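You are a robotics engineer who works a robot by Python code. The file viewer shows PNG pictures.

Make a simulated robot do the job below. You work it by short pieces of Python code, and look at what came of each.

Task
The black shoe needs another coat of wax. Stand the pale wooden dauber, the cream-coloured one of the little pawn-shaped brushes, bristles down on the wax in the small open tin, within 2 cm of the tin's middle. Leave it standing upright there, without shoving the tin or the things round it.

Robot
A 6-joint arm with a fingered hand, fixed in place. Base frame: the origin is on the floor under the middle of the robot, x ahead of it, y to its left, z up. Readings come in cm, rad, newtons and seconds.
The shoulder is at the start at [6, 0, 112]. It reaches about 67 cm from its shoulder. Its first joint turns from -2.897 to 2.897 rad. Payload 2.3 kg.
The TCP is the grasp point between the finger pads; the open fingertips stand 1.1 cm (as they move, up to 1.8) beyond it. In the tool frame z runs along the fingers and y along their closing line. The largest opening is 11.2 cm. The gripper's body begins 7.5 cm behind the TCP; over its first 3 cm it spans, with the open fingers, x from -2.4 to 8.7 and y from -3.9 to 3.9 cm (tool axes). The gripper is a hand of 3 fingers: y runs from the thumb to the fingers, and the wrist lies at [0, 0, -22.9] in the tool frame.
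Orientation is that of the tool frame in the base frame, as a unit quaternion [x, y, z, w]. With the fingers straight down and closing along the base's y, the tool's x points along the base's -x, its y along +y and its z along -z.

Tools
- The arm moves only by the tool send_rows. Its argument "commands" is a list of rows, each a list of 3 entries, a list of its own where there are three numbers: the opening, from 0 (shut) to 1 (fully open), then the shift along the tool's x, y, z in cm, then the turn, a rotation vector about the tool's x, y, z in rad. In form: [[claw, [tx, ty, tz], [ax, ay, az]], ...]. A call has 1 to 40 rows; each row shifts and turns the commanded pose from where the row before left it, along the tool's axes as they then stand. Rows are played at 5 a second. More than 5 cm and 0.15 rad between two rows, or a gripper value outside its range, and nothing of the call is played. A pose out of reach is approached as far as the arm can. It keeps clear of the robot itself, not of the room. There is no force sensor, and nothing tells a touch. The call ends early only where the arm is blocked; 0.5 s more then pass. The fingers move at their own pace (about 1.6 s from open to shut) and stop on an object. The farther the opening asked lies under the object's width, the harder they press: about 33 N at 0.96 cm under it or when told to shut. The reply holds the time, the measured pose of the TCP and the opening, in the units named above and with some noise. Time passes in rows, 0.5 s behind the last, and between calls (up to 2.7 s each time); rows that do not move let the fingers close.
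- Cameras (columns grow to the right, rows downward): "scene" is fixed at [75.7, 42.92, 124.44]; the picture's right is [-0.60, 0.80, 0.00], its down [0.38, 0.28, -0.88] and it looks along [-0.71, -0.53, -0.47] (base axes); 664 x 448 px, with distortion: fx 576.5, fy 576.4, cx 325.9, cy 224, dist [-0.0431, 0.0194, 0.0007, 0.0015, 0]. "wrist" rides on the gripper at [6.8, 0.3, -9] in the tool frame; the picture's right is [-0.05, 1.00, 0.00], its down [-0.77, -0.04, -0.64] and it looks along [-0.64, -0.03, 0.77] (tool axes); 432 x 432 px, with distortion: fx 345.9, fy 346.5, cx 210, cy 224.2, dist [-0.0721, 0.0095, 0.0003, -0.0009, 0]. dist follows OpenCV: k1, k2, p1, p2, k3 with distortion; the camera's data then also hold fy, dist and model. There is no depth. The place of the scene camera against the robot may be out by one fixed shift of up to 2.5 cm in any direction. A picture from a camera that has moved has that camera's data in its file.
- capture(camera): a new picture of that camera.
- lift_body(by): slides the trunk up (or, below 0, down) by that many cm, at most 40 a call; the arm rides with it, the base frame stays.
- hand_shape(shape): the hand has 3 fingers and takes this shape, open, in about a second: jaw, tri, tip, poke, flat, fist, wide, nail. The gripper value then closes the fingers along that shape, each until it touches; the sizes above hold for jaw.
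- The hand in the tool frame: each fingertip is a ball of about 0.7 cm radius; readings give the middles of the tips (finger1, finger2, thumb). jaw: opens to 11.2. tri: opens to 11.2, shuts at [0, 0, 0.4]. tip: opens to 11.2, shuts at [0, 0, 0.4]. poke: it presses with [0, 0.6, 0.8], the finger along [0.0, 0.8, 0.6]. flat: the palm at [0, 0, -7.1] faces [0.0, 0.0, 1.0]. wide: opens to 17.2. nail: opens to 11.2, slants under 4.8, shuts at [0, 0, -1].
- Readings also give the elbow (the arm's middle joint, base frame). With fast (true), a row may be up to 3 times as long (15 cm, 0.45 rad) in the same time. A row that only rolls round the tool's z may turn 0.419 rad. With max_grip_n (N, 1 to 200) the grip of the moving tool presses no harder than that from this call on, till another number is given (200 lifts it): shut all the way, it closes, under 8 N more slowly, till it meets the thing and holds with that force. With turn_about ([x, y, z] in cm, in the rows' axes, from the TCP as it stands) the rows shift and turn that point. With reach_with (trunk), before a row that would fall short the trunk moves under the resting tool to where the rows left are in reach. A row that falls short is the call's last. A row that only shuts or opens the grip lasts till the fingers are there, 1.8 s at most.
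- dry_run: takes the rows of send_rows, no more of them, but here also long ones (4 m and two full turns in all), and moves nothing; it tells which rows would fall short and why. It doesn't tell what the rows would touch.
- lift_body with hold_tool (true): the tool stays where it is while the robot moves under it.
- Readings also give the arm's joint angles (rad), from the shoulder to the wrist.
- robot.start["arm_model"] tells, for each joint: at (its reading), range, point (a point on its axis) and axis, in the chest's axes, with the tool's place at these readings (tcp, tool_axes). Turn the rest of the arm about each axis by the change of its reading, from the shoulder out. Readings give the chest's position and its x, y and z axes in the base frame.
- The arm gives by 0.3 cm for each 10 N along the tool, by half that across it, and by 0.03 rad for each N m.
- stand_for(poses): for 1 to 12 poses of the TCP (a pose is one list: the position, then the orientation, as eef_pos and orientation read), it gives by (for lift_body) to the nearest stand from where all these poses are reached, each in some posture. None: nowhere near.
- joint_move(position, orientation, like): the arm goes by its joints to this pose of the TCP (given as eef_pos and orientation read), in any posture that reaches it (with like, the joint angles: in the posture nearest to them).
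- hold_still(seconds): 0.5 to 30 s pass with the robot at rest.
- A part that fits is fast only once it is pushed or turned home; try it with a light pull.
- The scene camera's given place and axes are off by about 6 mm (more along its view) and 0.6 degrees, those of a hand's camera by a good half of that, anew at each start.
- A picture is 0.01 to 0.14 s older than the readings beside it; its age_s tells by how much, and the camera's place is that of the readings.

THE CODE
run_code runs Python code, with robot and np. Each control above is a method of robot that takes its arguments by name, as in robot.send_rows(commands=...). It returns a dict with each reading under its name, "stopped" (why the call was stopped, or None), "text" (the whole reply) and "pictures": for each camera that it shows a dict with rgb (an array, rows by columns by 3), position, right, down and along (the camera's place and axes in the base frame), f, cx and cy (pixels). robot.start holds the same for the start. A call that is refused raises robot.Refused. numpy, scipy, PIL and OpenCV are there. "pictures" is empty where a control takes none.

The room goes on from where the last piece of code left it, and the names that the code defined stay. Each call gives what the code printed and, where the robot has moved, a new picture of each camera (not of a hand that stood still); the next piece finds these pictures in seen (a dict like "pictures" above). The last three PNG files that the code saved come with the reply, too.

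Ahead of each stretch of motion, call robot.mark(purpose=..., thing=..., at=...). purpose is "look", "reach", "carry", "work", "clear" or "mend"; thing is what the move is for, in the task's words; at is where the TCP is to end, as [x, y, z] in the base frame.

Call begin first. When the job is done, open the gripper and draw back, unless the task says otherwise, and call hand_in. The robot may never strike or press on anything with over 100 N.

Request:
begin()

```text
The code runs in /workdir/runs/start0.
t: 0.0
eef_pos: [21.88, 23.51, 107.78]
orientation: [-0.001, 1.0, -0.001, 0.001]
finger_gap: 11.18
shape: jaw
fingertips: [[1.02, 6.18, 0.5], [-0.99, 6.22, 0.52], [-0.04, -6.26, 0.37]]
joint angles: [-0.97, 0.185, 0.0, 1.684, -0.44, 1.513, -1.04]
elbow: [10.01, 5.88, 133.75]
trunk travel left (down, up): [-47.5, 11.5]
chest position: [-0.03, 0.27, 111.99]
chest axes: [[1.0, -0.0002, 0.0008], [0.0002, 1.0, -0.0018], [-0.0008, 0.0018, 1.0]]
at 0 s; pictures: scene, wrist
```

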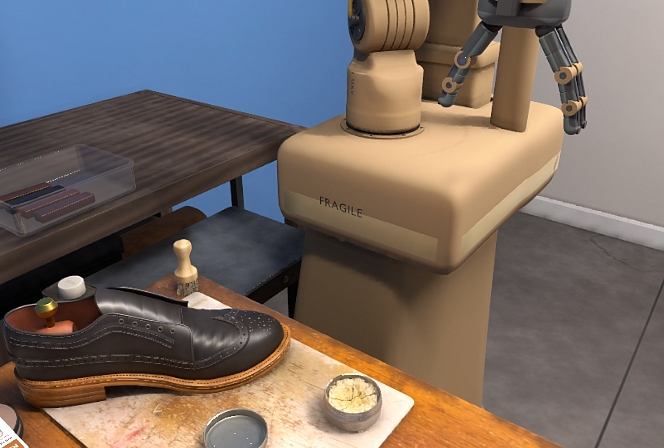

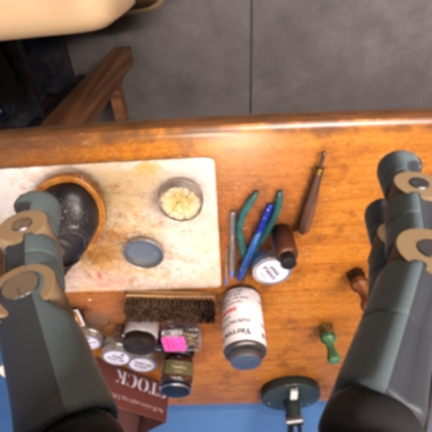

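```python
import numpy as np, cv2
from PIL import Image
s=robot.start
print({k:v for k,v in s.items() if k not in('pictures','text')})
for c,p in s['pictures'].items():
    print(c,{k:(v if k!='rgb' else v.shape) for k,v in p.items()})
def save(img,name,box=None,z=3):
    im=Image.fromarray(img)
    if box: im=im.crop(box)
    im=im.resize((im.width*z,im.height*z),Image.LANCZOS); im.save(name)
save(s['pictures']['scene']['rgb'],'a.png',None,2)
save(s['pictures']['wrist']['rgb'],'b.png',None,3)
save(s['pictures']['scene']['rgb'],'c.png',(130,220,250,330),8)
```

```text
{'stopped': None, 't': 0.0, 'eef_pos': [21.88, 23.51, 107.78], 'orientation': [-0.001, 1.0, -0.001, 0.001], 'finger_gap': 11.18, 'shape': 'jaw', 'fingertips': [[1.02, 6.18, 0.5], [-0.99, 6.22, 0.52], [-0.04, -6.26, 0.37]], 'joint angles': [-0.97, 0.185, 0.0, 1.684, -0.44, 1.513, -1.04], 'elbow': [10.01, 5.88, 133.75], 'trunk travel left (down, up)': [-47.5, 11.5], 'chest position': [-0.03, 0.27, 111.99], 'chest axes': [[1.0, -0.0002, 0.0008], [0.0002, 1.0, -0.0018], [-0.0008, 0.0018, 1.0]], 'arm_model': {'at': [-0.97075, 0.18413, 0.0, 1.68442, -0.44035, 1.51233, -1.04074], 'range': [[-2.86234, 2.86234], [-1.46608, 2.05949], [0.0, 0.0], [0.03491, 2.56563], [-2.86234, 2.86234], [-2.86234, 2.86234], [-3.00197, 3.00197]], 'point': [[6.08, -0.18, -14.12], [6.09, -0.2, 0.01], [6.81, 0.82, 6.75], [10.14, 5.65, 21.96], [14.29, 11.7, 22.85], [22.04, 23.04, 18.65], [22.03, 23.06, 11.65]], 'axis': [[-0.0008, 0.0018, -1.0], [-0.8253, 0.5647, 0.0017], [0.0, 0.0, 0.0], [-0.8253, 0.5647, 0.0017], [0.5396, 0.7895, -0.2924], [-0.438, 0.7485, -0.4979], [-0.0009, 0.0025, -1.0]], 'slides': [False, False, False, False, False, False, False], 'tcp': [22.02, 23.1, -4.22], 'tool_axes': [[-1.0, 0.0003, 0.0009], [0.0003, 1.0, 0.0025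], [-0.0009, 0.0025, -1.0]]}}
scene {'position': array([ 75.7 ,  42.92, 124.44]), 'right': array([-0.5973,  0.802 ,  0.    ]), 'down': array([ 0.3799,  0.2829, -0.8807]), 'along': array([-0.7063, -0.5261, -0.4737]), 'f': 576.5, 'cx': 325.9, 'cy': 224.0, 'fy': 576.4, 'dist': array([-0.0431,  0.0194,  0.0007,  0.0015,  0.    ]), 'model': 'radial', 'age_s': 0.088, 'rgb': (448, 664, 3)}
wrist {'position': array([ 15.09,  23.67, 116.67]), 'right': array([ 0.0472,  0.9989, -0.0012]), 'down': array([ 0.771 , -0.0357,  0.6357]), 'along': array([ 0.635 , -0.0309, -0.7719]), 'f': 345.9, 'cx': 210.0, 'cy': 224.2, 'fy': 346.5, 'dist': array([-0.0721,  0.0095,  0.0003, -0.0009,  0.    ]), 'model': 'radial', 'age_s': 0.036, 'rgb': (432, 432, 3)}
at 0 s; pictures: a.png, b.png, c.png
```

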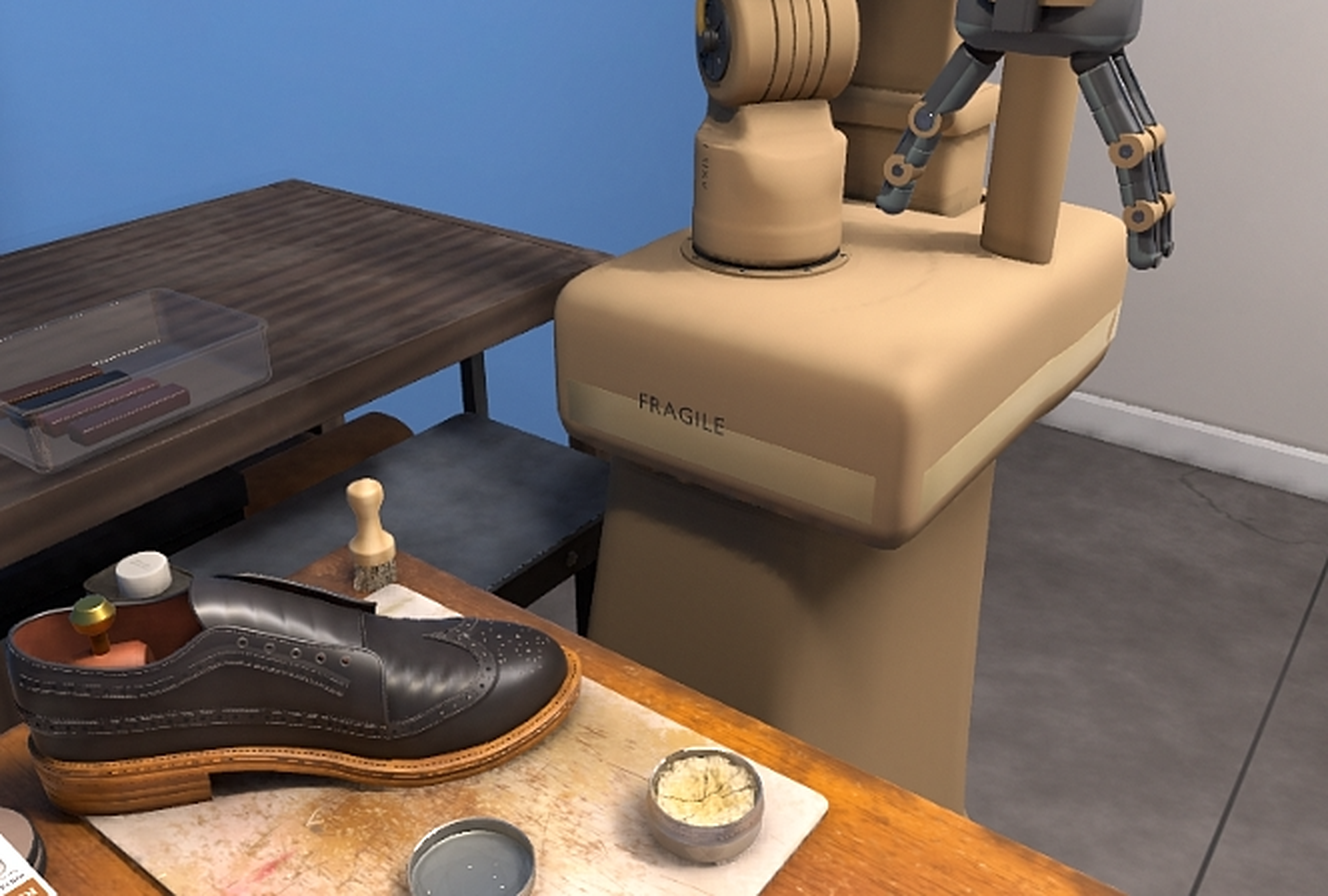

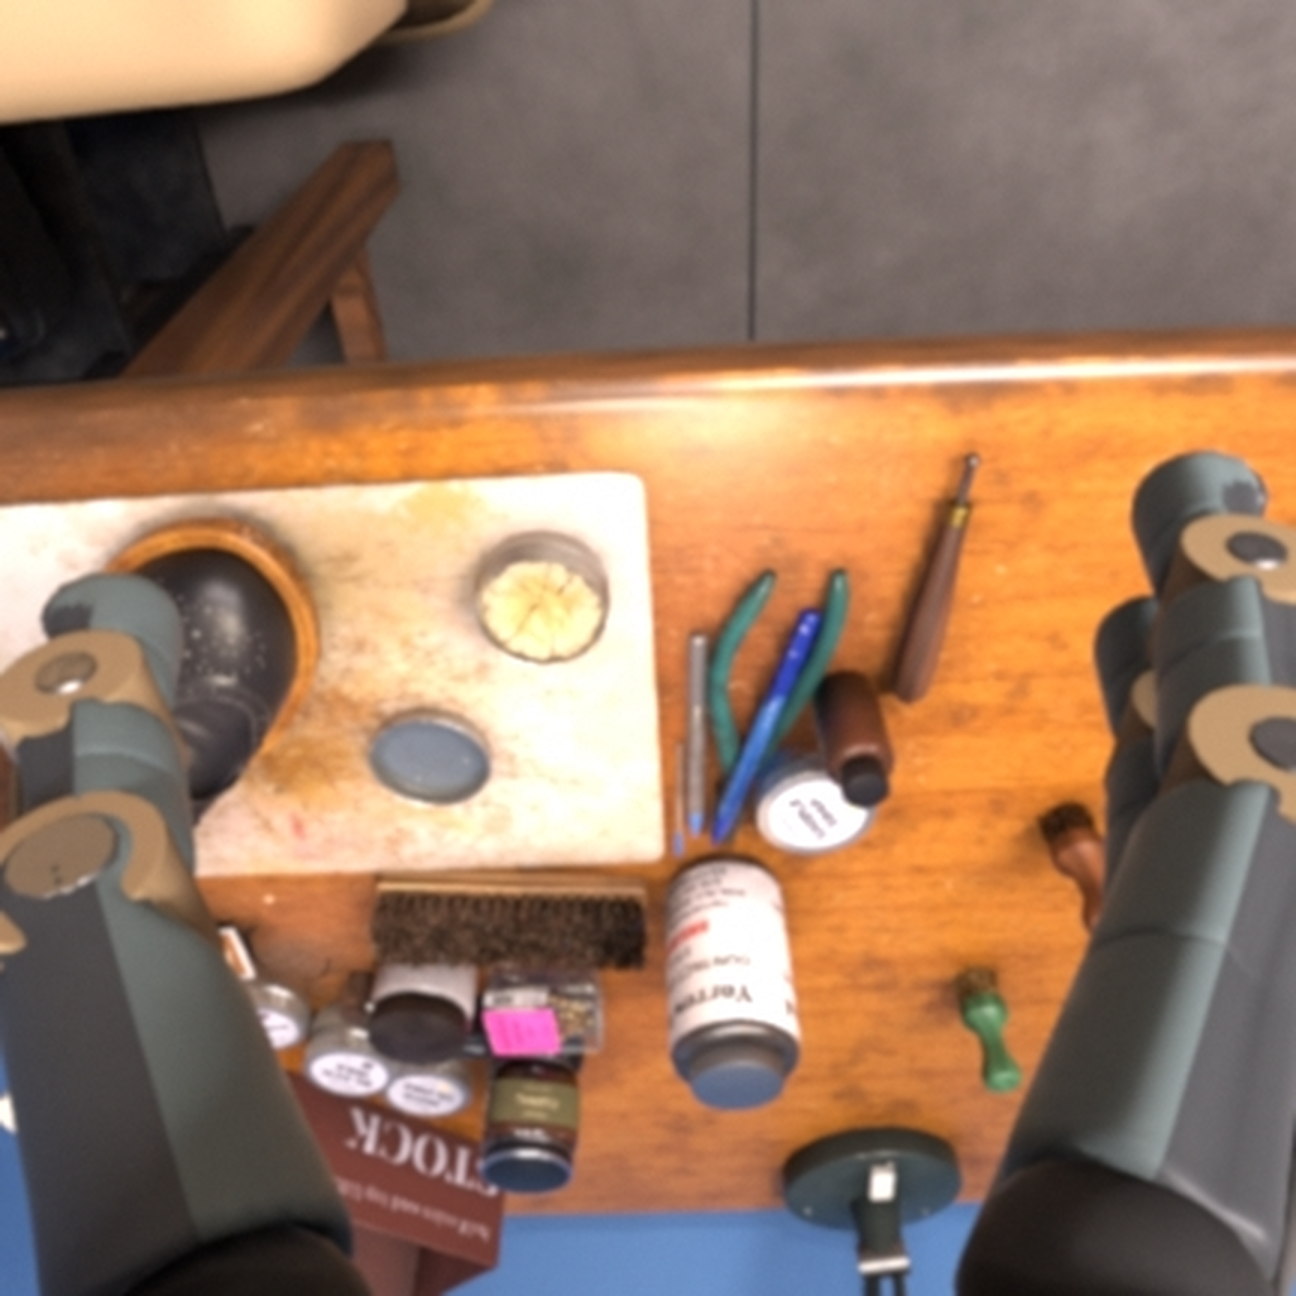

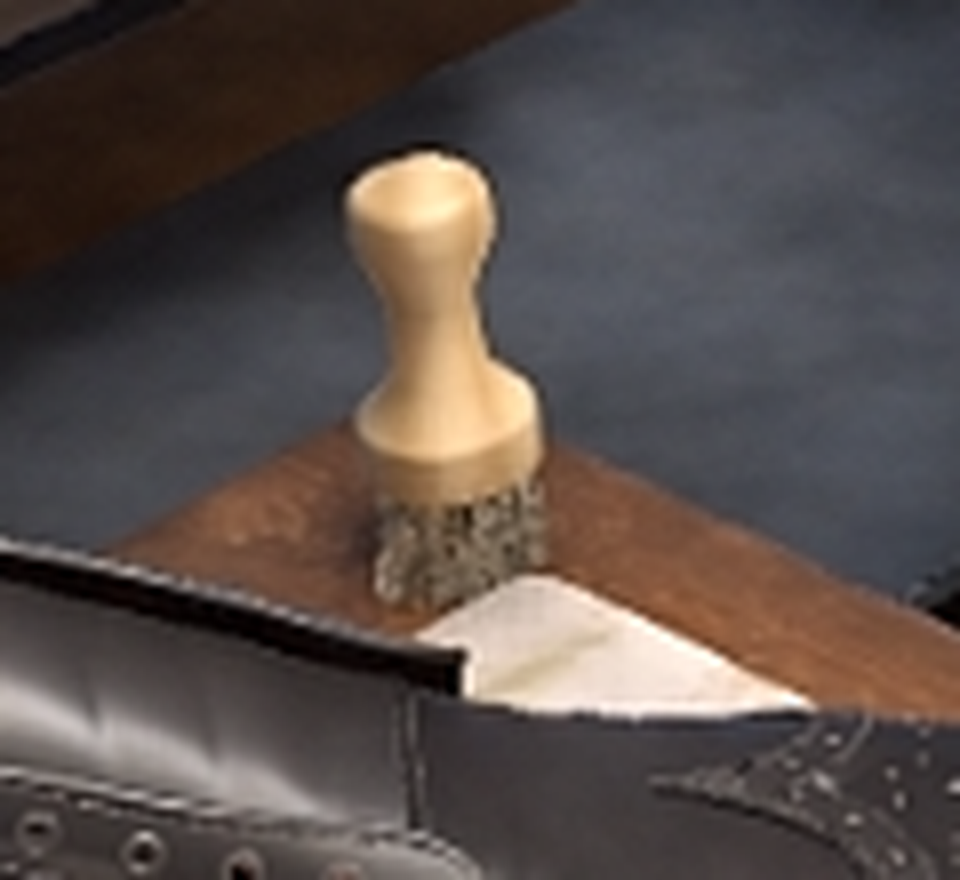

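```python
S=s['pictures']['scene'];W=s['pictures']['wrist']
def K(p): return np.array([[p['f'],0,p['cx']],[0,p['fy'],p['cy']],[0,0,1.]])
def Rm(p): return np.array([p['right'],p['down'],p['along']]).T
def ray(p,u,v):
    n=cv2.undistortPoints(np.array([[[u,v]]],float),K(p),np.array(p['dist']))[0,0]
    d=Rm(p)@np.array([n[0],n[1],1]);return np.array(p['position'],float),d/np.linalg.norm(d)
def proj(p,X):
    X=np.atleast_2d(np.array(X,float)); c=(X-p['position'])@Rm(p)
    return cv2.projectPoints(c,np.zeros(3),np.zeros(3),K(p),np.array(p['dist']))[0].reshape(-1,2)
def onz(p,u,v,z):
    o,d=ray(p,u,v);return o+d*(z-o[2])/d[2]
def tri(*obs):
    A=np.zeros((3,3));b=np.zeros(3);rs=[]
    for p,u,v in obs:
        o,d=ray(p,u,v);M=np.eye(3)-np.outer(d,d);A+=M;b+=M@o;rs.append((o,M))
    X=np.linalg.solve(A,b);return X,[round(float(np.linalg.norm(M@(X-o))),2) for o,M in rs]
from PIL import ImageDraw
def crop(p,name,box,z=8,pts=None,step=10):
    im=Image.fromarray(p['rgb']).crop(box);im=im.resize((im.width*z,im.height*z),Image.BICUBIC)
    d=ImageDraw.Draw(im)
    for u in range(-(-box[0]//step)*step,box[2],step):
        x=(u-box[0]+.5)*z;d.line([(x,0),(x,8)],fill=(0,255,0));d.text((x+2,8),str(u),fill=(0,255,0))
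    for v in range(-(-box[1]//step)*step,box[3],step):
        y=(v-box[1]+.5)*z;d.line([(0,y),(8,y)],fill=(0,255,0));d.text((10,y-5),str(v),fill=(0,255,0))
    if pts is not None:
        for u,v in pts:
            x=(u-box[0]+.5)*z;y=(v-box[1]+.5)*z;d.ellipse([x-1.5,y-1.5,x+1.5,y+1.5],fill=(255,0,255))
    im.save(name)
crop(S,'a.png',(300,355,430,448),8)
crop(W,'b.png',(110,145,230,280),8)
for n,a,b in [('tin',(353,393),(180.5,202.5)),('lid',(236,432),(143,253)),('matc',(414,402),(213,158))]:
    print(n,tri((S,*a),(W,*b)))
ft=np.array(s['fingertips'])
from scipy.spatial.transform import Rotation as Rot
R0=Rot.from_quat(s['orientation']).as_matrix()
P=np.array(s['eef_pos'])+ft@R0.T
print(P,proj(S,P),proj(W,P))
crop(S,'c.png',(420,20,610,150),6,proj(S,P))
```

```text
tin (array([39.73274105, 19.14880091, 82.12508413]), [0.34, 0.34])
lid (array([49.52447736, 12.43042721, 80.69491847]), [0.17, 0.17])
matc (array([35.05756146, 23.52024071, 79.75131446]), [0.51, 0.51])
[[ 20.84865747  29.68693425 107.26559172]
 [ 22.85860955  29.73091814 107.24952769]
 [ 21.93324802  17.24936586 107.42261388]] [[561.62306669 123.53747983]
 [555.42953467 129.37027445]
 [437.22666307 101.46911749]] [[407.37015703 169.12619534]
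 [391.18655911 218.14960983]
 [ 33.13979793 213.3576595 ]]
at 0 s; pictures: a.png, b.png, c.png
```

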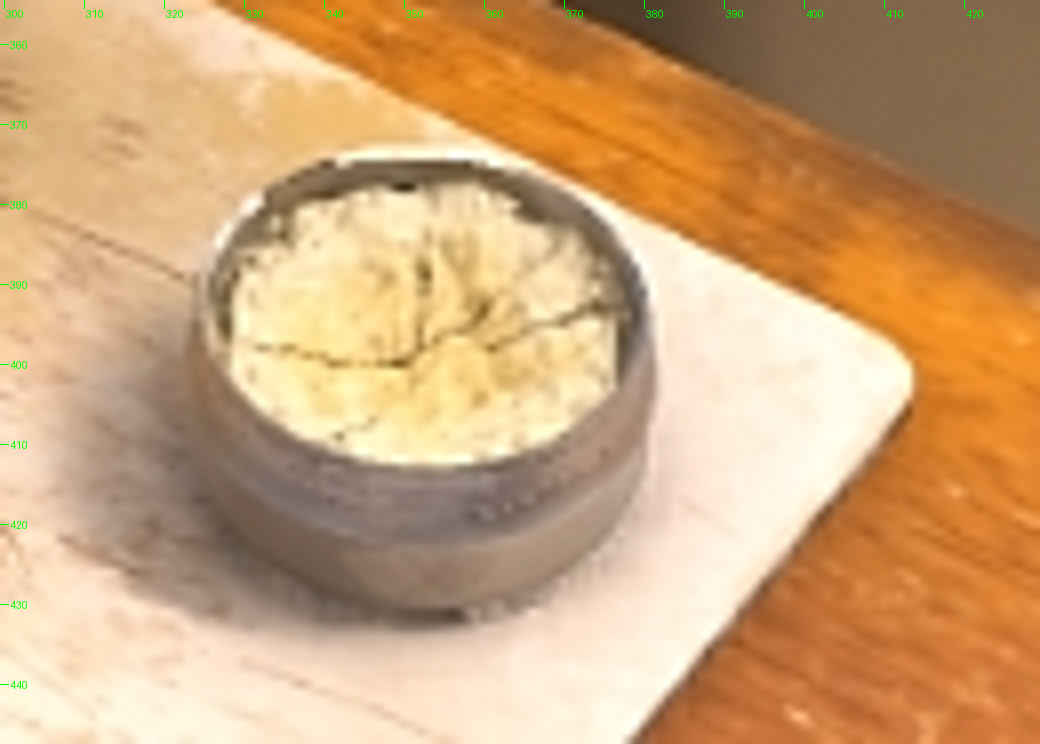

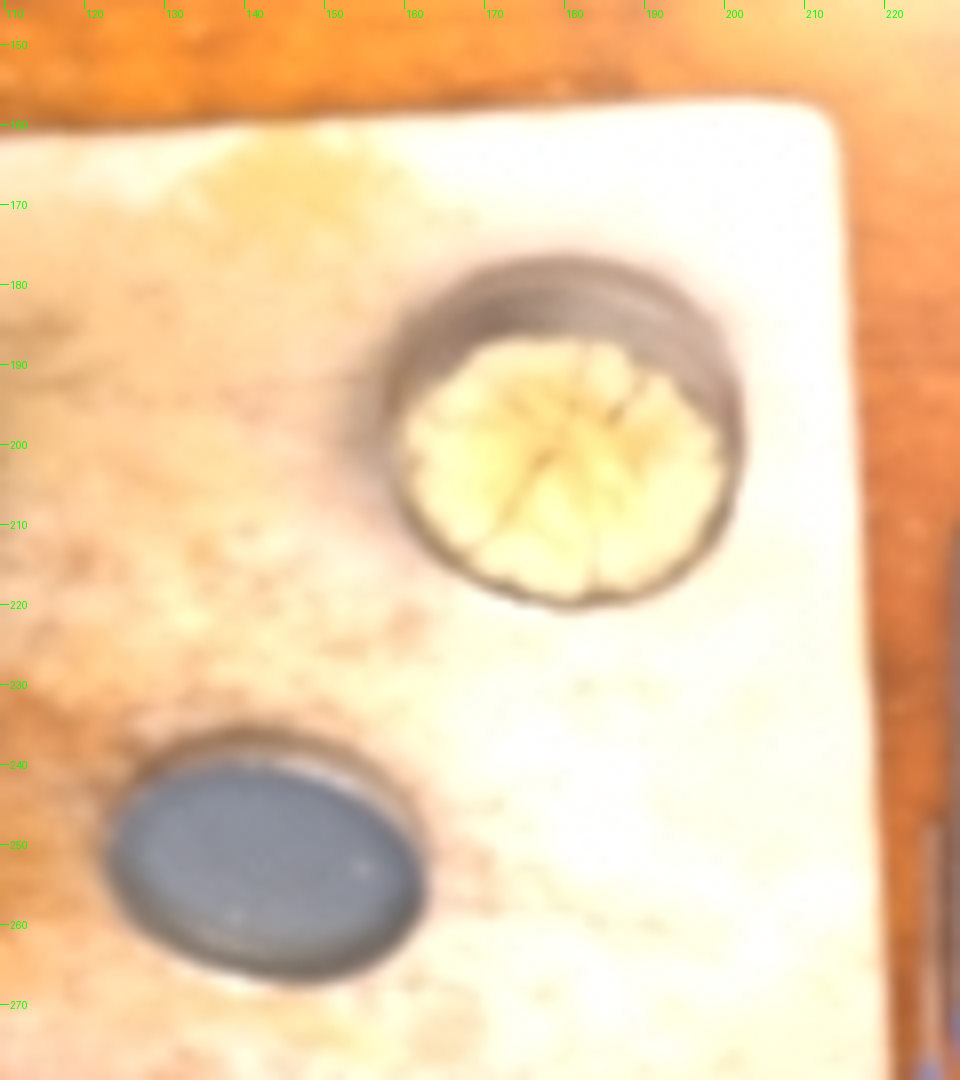

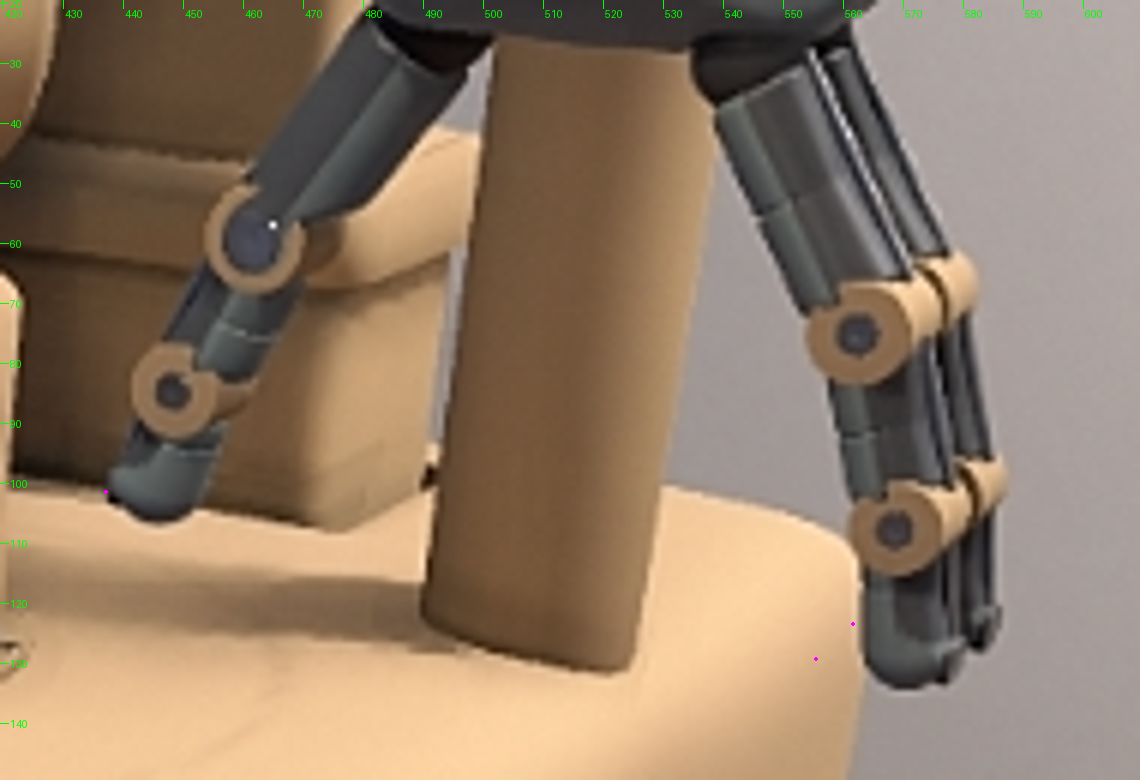

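```python
from scipy.optimize import least_squares
def adj(p,dt,dr):
    q=dict(p);R=Rot.from_rotvec(dr).as_matrix()
    q['position']=np.array(p['position'])+dt
    for k in('right','down','along'):q[k]=R@np.array(p[k])
    return q
tips=np.array([[577,121],[570.3,127],[446,99.5]])
corr=[((352.7,393.2),(180.7,202.3)),((236,431),(142.6,253.3)),((413,401),(212.3,158.7)),((350,399.5),(177.5,202)),((359.5,393.5),(186.5,196))]
def res(x):
    Sx=adj(S,x[:3],x[3:6]);r=[((proj(Sx,P)-tips)/1.0).ravel(),x[:3]/1.6,x[3:6]/0.007]
    for a,b in corr:
        X,e=tri((Sx,*a),(W,*b)); r.append((proj(Sx,X)[0]-a)/2.5); r.append((proj(W,X)[0]-b)/2.5)
    return np.concatenate(r)
o=least_squares(res,np.zeros(6));print(o.x,o.fun.round(1))
S2=adj(S,o.x[:3],o.x[3:6])
for a,b in corr: print(tri((S2,*a),(W,*b)))
for z in (78,79,80,81):
    B=onz(S2,187.5,291,z);print(z,B)
    oo,d=ray(S2,182.5,243.5); t=np.dot(B[:2]-oo[:2],d[:2])/np.dot(d[:2],d[:2]);print('  top',oo+t*d,t)
crop(S,'a.png',(155,230,215,310),12,step=5)
crop(S,'b.png',(0,230,300,420),4,step=20)
```

```text
[-1.26980630e+00 -1.38884621e+00 -9.70496173e-01 -1.75283354e-04
  2.10031516e-03  2.85945861e-03] [-0.6  0.3  0.   0.3  0.2 -0.9 -0.8 -0.9 -0.6 -0.   0.3  0.4  0.3  0.2
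 -0.2  0.1  0.4  0.3 -0.3  0.2 -0.1 -0.   0.1 -0.  -0.4 -0.2  0.3 -0.1
  0.9  0.5 -0.8  0.4]
(array([39.60015098, 18.82805742, 82.54057435]), [0.08, 0.08])
(array([49.12709979, 12.29525897, 81.35707861]), [0.11, 0.11])
(array([34.98749616, 22.98358486, 80.35424502]), [0.02, 0.02])
(array([39.90737953, 18.53157704, 81.89969059]), [0.11, 0.11])
(array([38.98478965, 19.41370298, 82.25277129]), [0.26, 0.26])
78 [ 33.53827186 -12.85687538  78.        ]
  top [ 33.38577644 -12.74154879  85.522987  ] 77.91090150337804
79 [ 34.43759819 -11.66073237  79.        ]
  top [ 34.28845657 -11.54794213  86.35753573] 76.19742554816233
80 [ 35.33692451 -10.46458936  80.        ]
  top [ 35.19113669 -10.35433547  87.19208446] 74.4839495929466
81 [36.23625084 -9.26844635 81.        ]
  top [36.09381681 -9.16072881 88.0266332 ] 72.77047363773087
at 0 s; pictures: a.png, b.png
```

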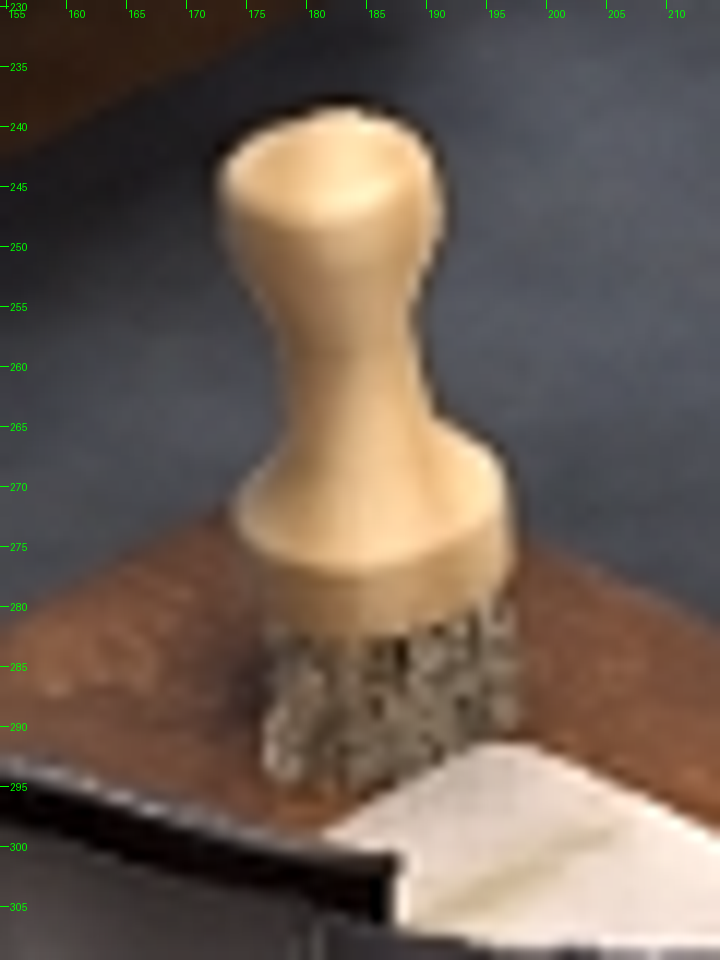

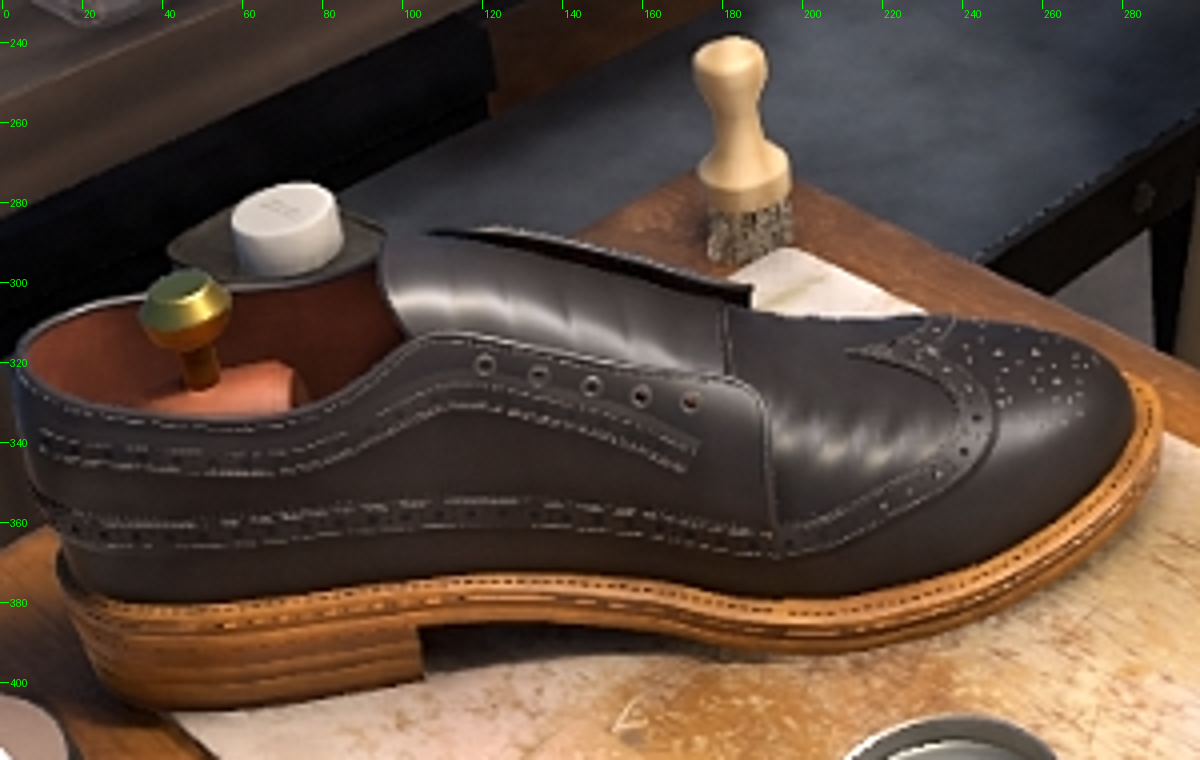

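```python
for n,u,v,z in [('toe',289,337,82),('heel',40,405,80.3),('heelfront',105,398,80.3),('sole',210,391,80.5),('matcorner',197,292,80.3),('cap',71,281,89),('cap',71,281,91),('tongue',120,287,90),('tongue',120,287,92)]:
    print(n,onz(S2,u,v,z).round(1))
cmd={'p':np.array(s['eef_pos'],float),'R':Rot.from_quat(s['orientation']),'g':1.0}
Rdown=Rot.from_quat([0,1,0,0])
def rows_for(pts,Rs,gs,c=None):
    c=c or cmd;p=c['p'].copy();R=c['R'];rows=[]
    for q,Rq,g in zip(pts,Rs,gs):
        rows.append([float(g),R.inv().apply(q-p).tolist(),(R.inv()*Rq).as_rotvec().tolist()]);p=np.array(q,float);R=Rq
    return rows
def ease(n):
    t=np.arange(1,n+1)/n;return 0.5*(t*t*(3-2*t))+0.5*(0.5-0.5*np.cos(np.pi*t))
def bez(ctrl,n):
    ctrl=np.array(ctrl,float);t=np.linspace(0,1,400)[:,None];from math import comb
    m=len(ctrl)-1;C=sum(comb(m,i)*(1-t)**(m-i)*t**i*ctrl[i] for i in range(m+1))
    L=np.r_[0,np.cumsum(np.linalg.norm(np.diff(C,axis=0),axis=1))];e=ease(n)
    return np.array([np.interp(e*L[-1],L,C[:,k]) for k in range(3)]).T,e
def plan(ctrl,n,R1=None,g1=None):
    pts,e=bez([cmd['p']]+list(ctrl),n);R1=cmd['R'] if R1 is None else R1;g1=cmd['g'] if g1 is None else g1
    rv=(cmd['R'].inv()*R1).as_rotvec();Rs=[cmd['R']*Rot.from_rotvec(rv*a) for a in e];gs=cmd['g']+(g1-cmd['g'])*e
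    return rows_for(pts,Rs,gs),(pts[-1],R1,g1)
def go(pl,**k):
    r=robot.send_rows(commands=pl[0],**k);cmd['p'],cmd['R'],cmd['g']=pl[1];print(r['text']);return r
pl=plan([[33,5,104],[35.2,-10.4,95]],14,Rdown,0.55)
print(max(np.linalg.norm(r[1]) for r in pl[0]))
ext=rows_for(np.array([[35.2,-10.4,86],[35.2,-10.4,99],[39.6,18.8,99],[39.6,18.8,88]]),[Rdown]*4,[.5]*4,{'p':pl[1][0],'R':Rdown})
print(robot.dry_run(commands=pl[0]+ext)['text'])
```

```text
toe [36.3  7.9 82. ]
heel [58.2 -6.7 80.3]
heelfront [53.6 -2.3 80.3]
sole [46.5  5.7 80.5]
matcorner [35.  -8.9 80.3]
cap [ 49.8 -11.2  89. ]
cap [51.2 -8.1 91. ]
tongue [48.1 -4.6 90. ]
tongue [49.6 -1.8 92. ]
4.248296396651527
every row is in reach
fingertips at the last pose, as now bent (base frame): [[38.6, 24.9, 87.4], [40.6, 24.9, 87.4], [39.6, 12.4, 87.5]]
at 0 s; pictures: scene, wrist
```

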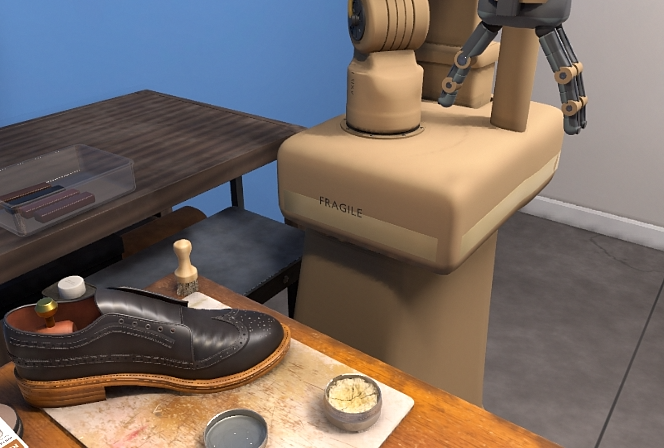

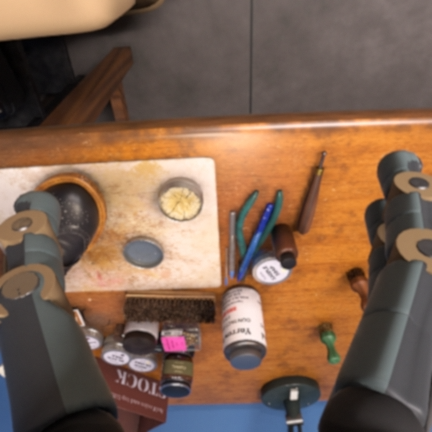

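```python
robot.mark(purpose="reach",thing="pale wooden dauber",at=[35.2,-10.4,95])
r1=go(pl)
```

```text
t: 3.5
eef_pos: [35.18, -10.46, 94.82]
orientation: [0.001, 1.0, 0.001, 0.0]
finger_gap: 6.07
shape: jaw
fingertips: [[1.0, 3.55, 0.41], [-1.01, 3.7, 0.44], [0.04, -3.83, 0.34]]
joint angles: [0.347, 0.517, 0.0, 1.833, -0.241, 0.925, -2.164]
elbow: [19.08, -4.58, 130.45]
joints allow a turn about the tool's z of: [5.061, -0.873]
trunk travel left (down, up): [-47.5, 11.5]
chest position: [-0.08, 0.06, 112.06]
chest axes: [[1.0, 0.0, 0.0004], [0.0, 1.0, -0.0008], [-0.0004, 0.0008, 1.0]]
at 3 s; pictures: scene, wrist
```

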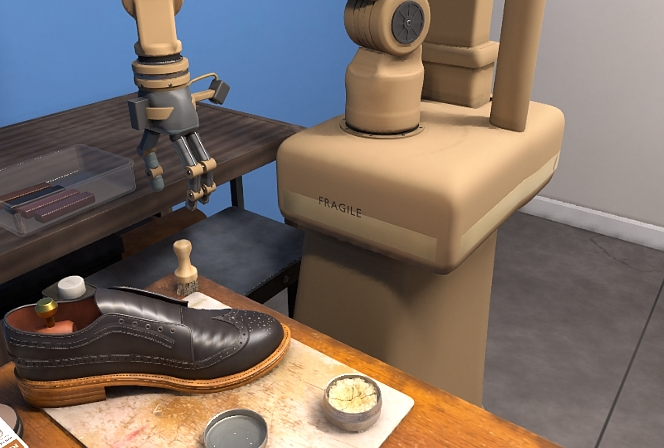

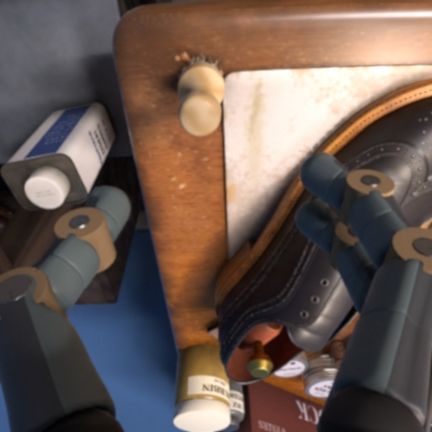

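```python
S1=seen['scene'];W1=seen['wrist']
print({k:v for k,v in W1.items() if k!='rgb'})
def tipsw(r): return np.array(r['eef_pos'])+np.array(r['fingertips'])@Rot.from_quat(r['orientation']).as_matrix().T
P1=tipsw(r1);print(P1,proj(S2,P1),proj(W1,P1))
crop(W1,'a.png',(160,40,260,150),9,proj(W1,[[35.2,-10.4,87.2],[35.2,-10.4,80]]),step=5)
crop(S1,'b.png',(130,140,230,225),10,proj(S2,P1),step=5)
crop(W1,'c.png',(0,0,432,432),3,proj(W1,P1),step=20)
```

```text
{'position': array([ 28.34, -10.24, 103.8 ]), 'right': array([0.0484, 0.9988, 0.0022]), 'down': array([ 0.7718, -0.0388,  0.6347]), 'along': array([ 0.634 , -0.0291, -0.7727]), 'f': 345.9, 'cx': 210.0, 'cy': 224.2, 'fy': 346.5, 'dist': array([-0.0721,  0.0095,  0.0003, -0.0009,  0.    ]), 'model': 'radial', 'age_s': 0.022}
[[ 34.18710281  -6.90719421  94.41710281]
 [ 36.19739885  -6.7611548   94.38739885]
 [ 35.13234078 -14.28922468  94.47234078]] [[201.39704279 195.8475803 ]
 [189.22338479 202.39875643]
 [154.93454047 182.73786015]] [[323.20438223 174.56052534]
 [318.26074176 222.94238542]
 [ 99.63234583 208.80329312]]
at 3 s; pictures: a.png, b.png, c.png
```

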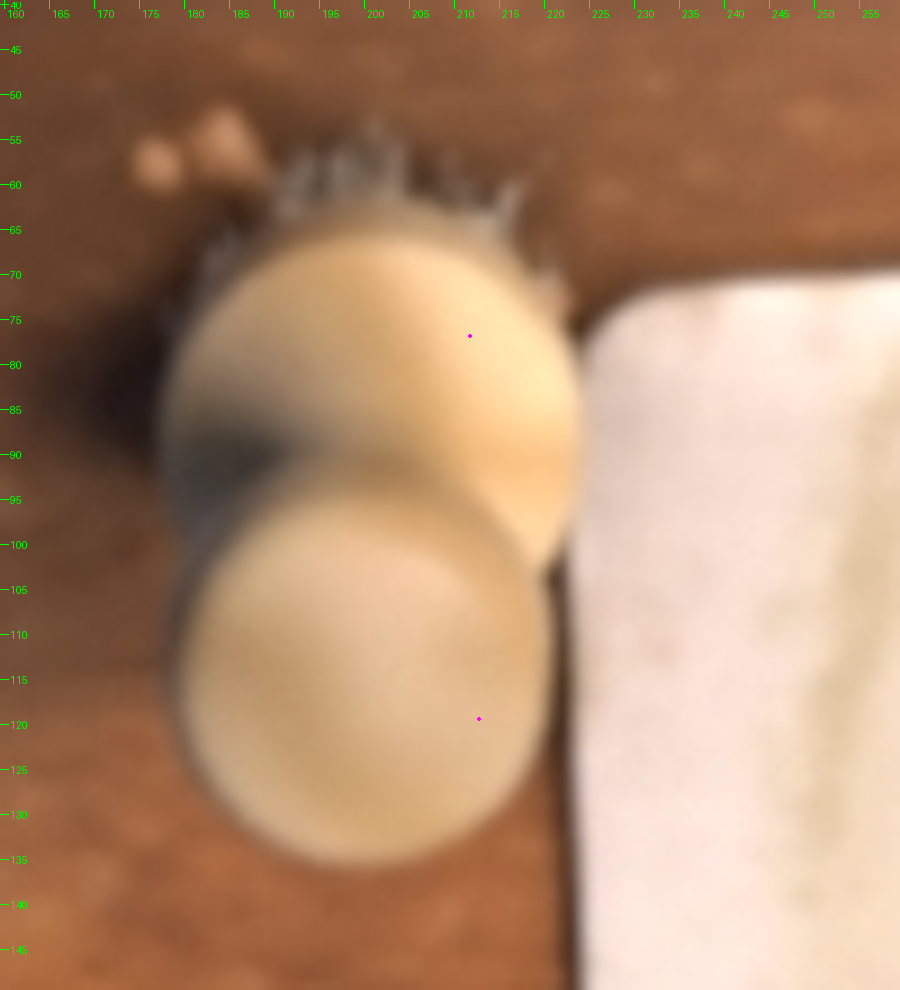

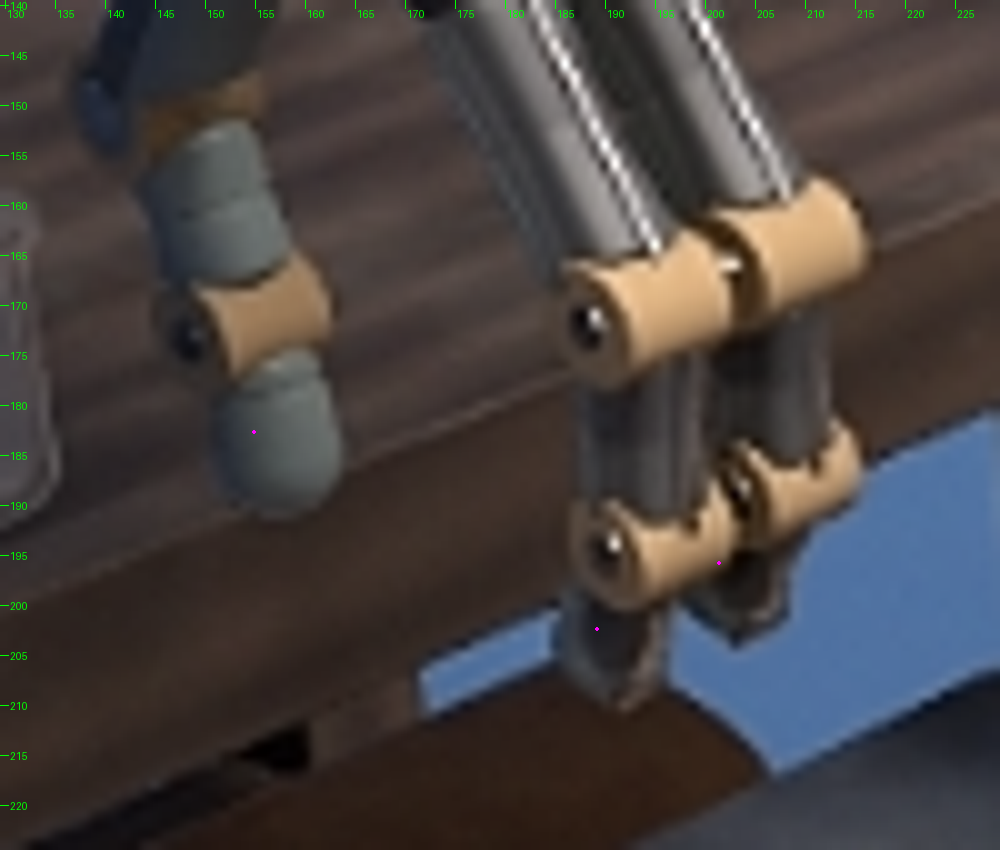

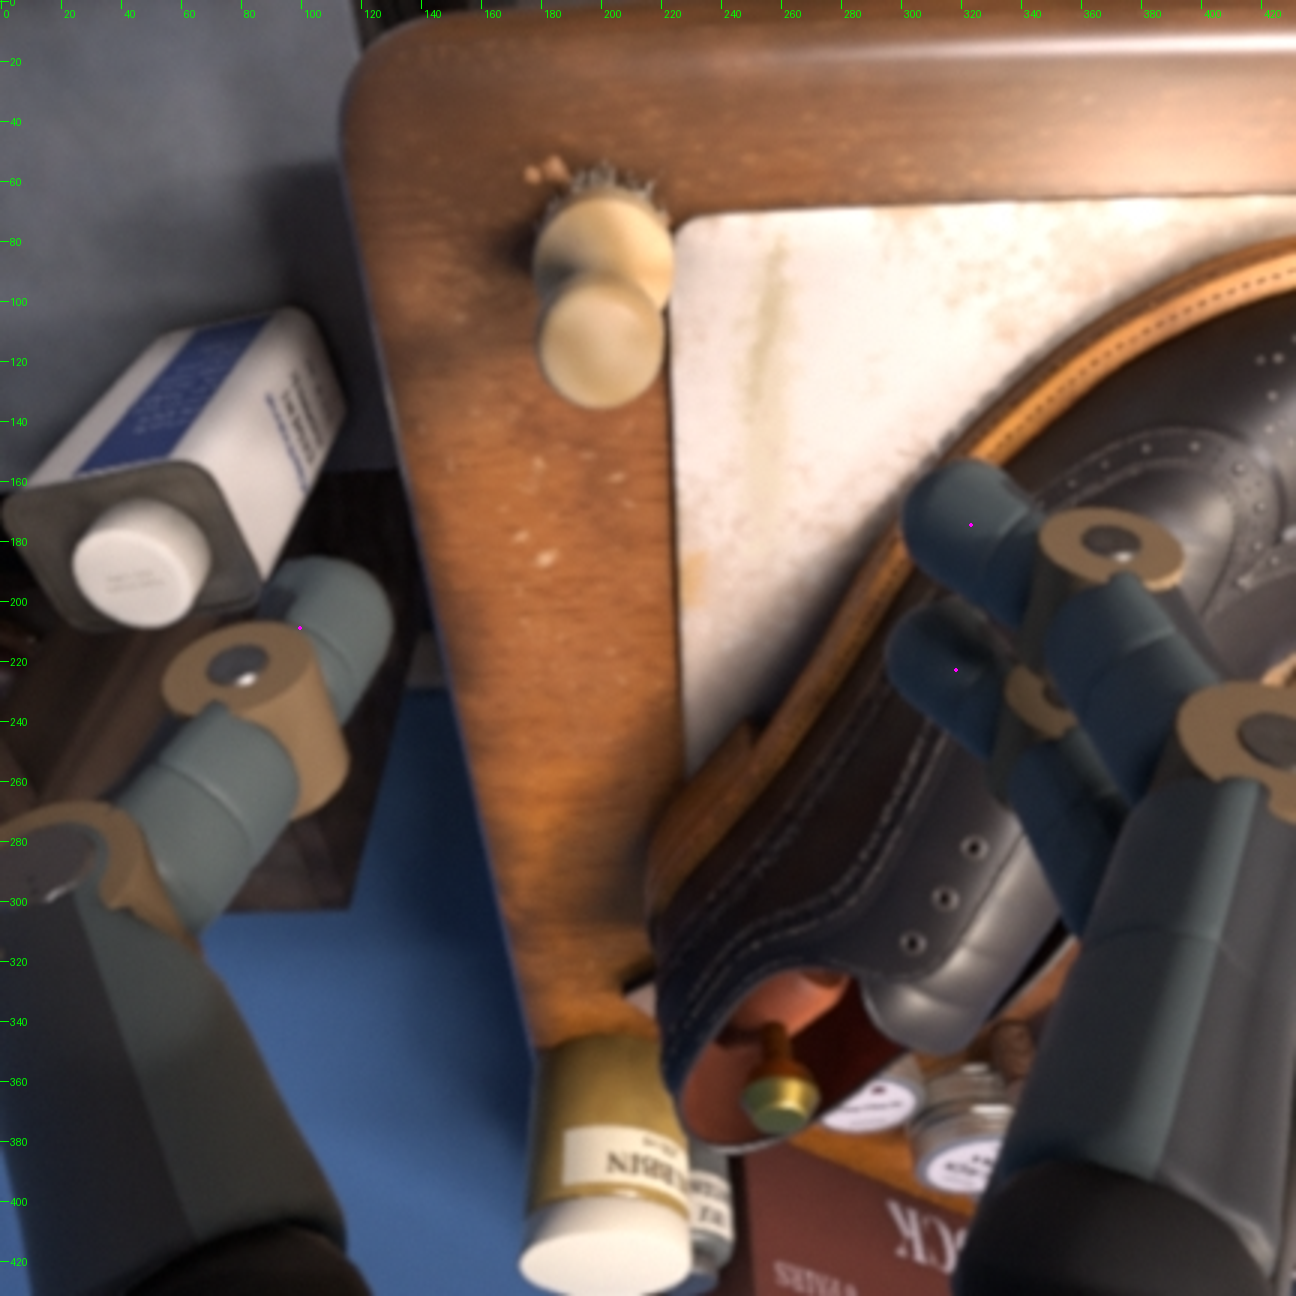

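```python
def wadj(p,r,x):
    R=Rot.from_quat(r['orientation']);return adj(p,R.apply(x[:3]),R.apply(x[3:6]))
tips1=np.array([[203,197.5],[190.8,204],[157.2,185]])
wt1=np.array([[323,175],[316,221],[105,209]])
corr1=[((182,243),(200,116.5)),((185.7,271),(200.6,88.5)),((197,291.5),(227,73.5)),((46,301.5),(260,370)),((70.5,281),(44,191))]
def res(x):
    Sx=adj(S,x[:3],x[3:6]);Wa=wadj(W,s,x[6:]);Wb=wadj(W1,r1,x[6:])
    r=[((proj(Sx,P)-tips)/1.2).ravel(),((proj(Sx,P1)-tips1)/1.0).ravel(),((proj(Wb,P1)-wt1)/3).ravel(),x[:3]/1.6,x[3:6]/0.007,x[6:9]/0.25,x[9:]/0.005]
    for Wx,cc in((Wa,corr),(Wb,corr1)):
      for a,b in cc:
        X,e=tri((Sx,*a),(Wx,*b)); r.append((proj(Sx,X)[0]-a)/1.5); r.append((proj(Wx,X)[0]-b)/3)
    return np.concatenate(r)
o=least_squares(res,np.zeros(12));xc=o.x;print(xc.round(3),o.fun.round(1))
S3=adj(S,xc[:3],xc[3:6]);Wa=wadj(W,s,xc[6:]);Wb=wadj(W1,r1,xc[6:])
for Wx,cc in((Wa,corr),(Wb,corr1)):
    for a,b in cc: X,e=tri((S3,*a),(Wx,*b));print(X.round(2),e)
for z in (86.5,87,87.5): print(onz(Wb,200,116.5,z).round(2),onz(W1,200,116.5,z).round(2))
def ring(c,r,n=40):
    a=np.linspace(0,2*np.pi,n,endpoint=False);return np.array(c)+np.c_[r*np.cos(a),r*np.sin(a),0*a]
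```

```text
[-1.117 -1.218 -0.977 -0.006  0.002  0.004  0.18  -0.029 -0.238  0.002
 -0.003  0.003] [-0.5  0.3  0.   0.2  0.4 -0.2 -0.  -0.2  0.1 -0.1 -0.5 -0.5 -0.1 -0.2
  0.7  0.2 -0.1 -0.4 -0.7 -0.8 -0.6 -0.8  0.3  0.5  0.7 -0.1 -1.   0.5
 -0.5  0.5  0.2  0.2 -0.1  0.1  0.2  0.2 -0.1  0.  -0.3 -0.1  0.1 -0.
 -0.9 -0.5  0.4 -0.2  1.4  0.7 -0.6  0.3 -0.2 -0.   0.2 -0.2 -0.2 -0.
  0.1 -0.1 -0.1  0.   0.1 -0.1  0.6  0.4 -0.3  0.4  0.4  0.3 -0.3  0.3]
[39.7  18.65 82.56] [0.04, 0.04]
[49.25 12.06 81.42] [0.04, 0.04]
[35.07 22.82 80.34] [0.04, 0.04]
[40.   18.34 81.92] [0.15, 0.15]
[39.08 19.24 82.26] [0.23, 0.23]
[ 34.99 -11.1   87.13] [0.04, 0.04]
[ 34.96 -11.17  82.87] [0.03, 0.03]
[34.89 -9.47 80.29] [0.02, 0.02]
[54.5  -7.7  90.61] [0.11, 0.11]
[ 43.56 -25.11  80.25] [0.11, 0.11]
[ 35.27 -11.16  86.5 ] [ 35.3  -11.06  86.5 ]
[ 35.07 -11.14  87.  ] [ 35.1  -11.03  87.  ]
[ 34.86 -11.11  87.5 ] [ 34.9  -11.01  87.5 ]
at 3 s; pictures: none, as the robot has not moved
```

```python
D=np.array([34.98,-11.12])
prof=[(80.05,1.35),(82.0,1.42),(82.85,1.45),(84.7,0.72),(86.3,1.13),(87.05,1.05)]
pts=np.vstack([ring([*D,z],r) for z,r in prof])
crop(S1,'a.png',(160,230,215,305),14,proj(S3,pts),step=5)
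crop(W1,'b.png',(165,45,240,145),10,proj(Wb,pts),step=5)
T=np.array([39.7,18.65])
pts=np.vstack([ring([*T,82.56],2.7,60),ring([*T,80.33],2.75,60),ring([*T,82.1],2.6,30)])
crop(S1,'c.png',(315,360,395,440),12,proj(S3,pts),step=5)
```

```text
at 3 s; pictures: a.png, b.png, c.png
```

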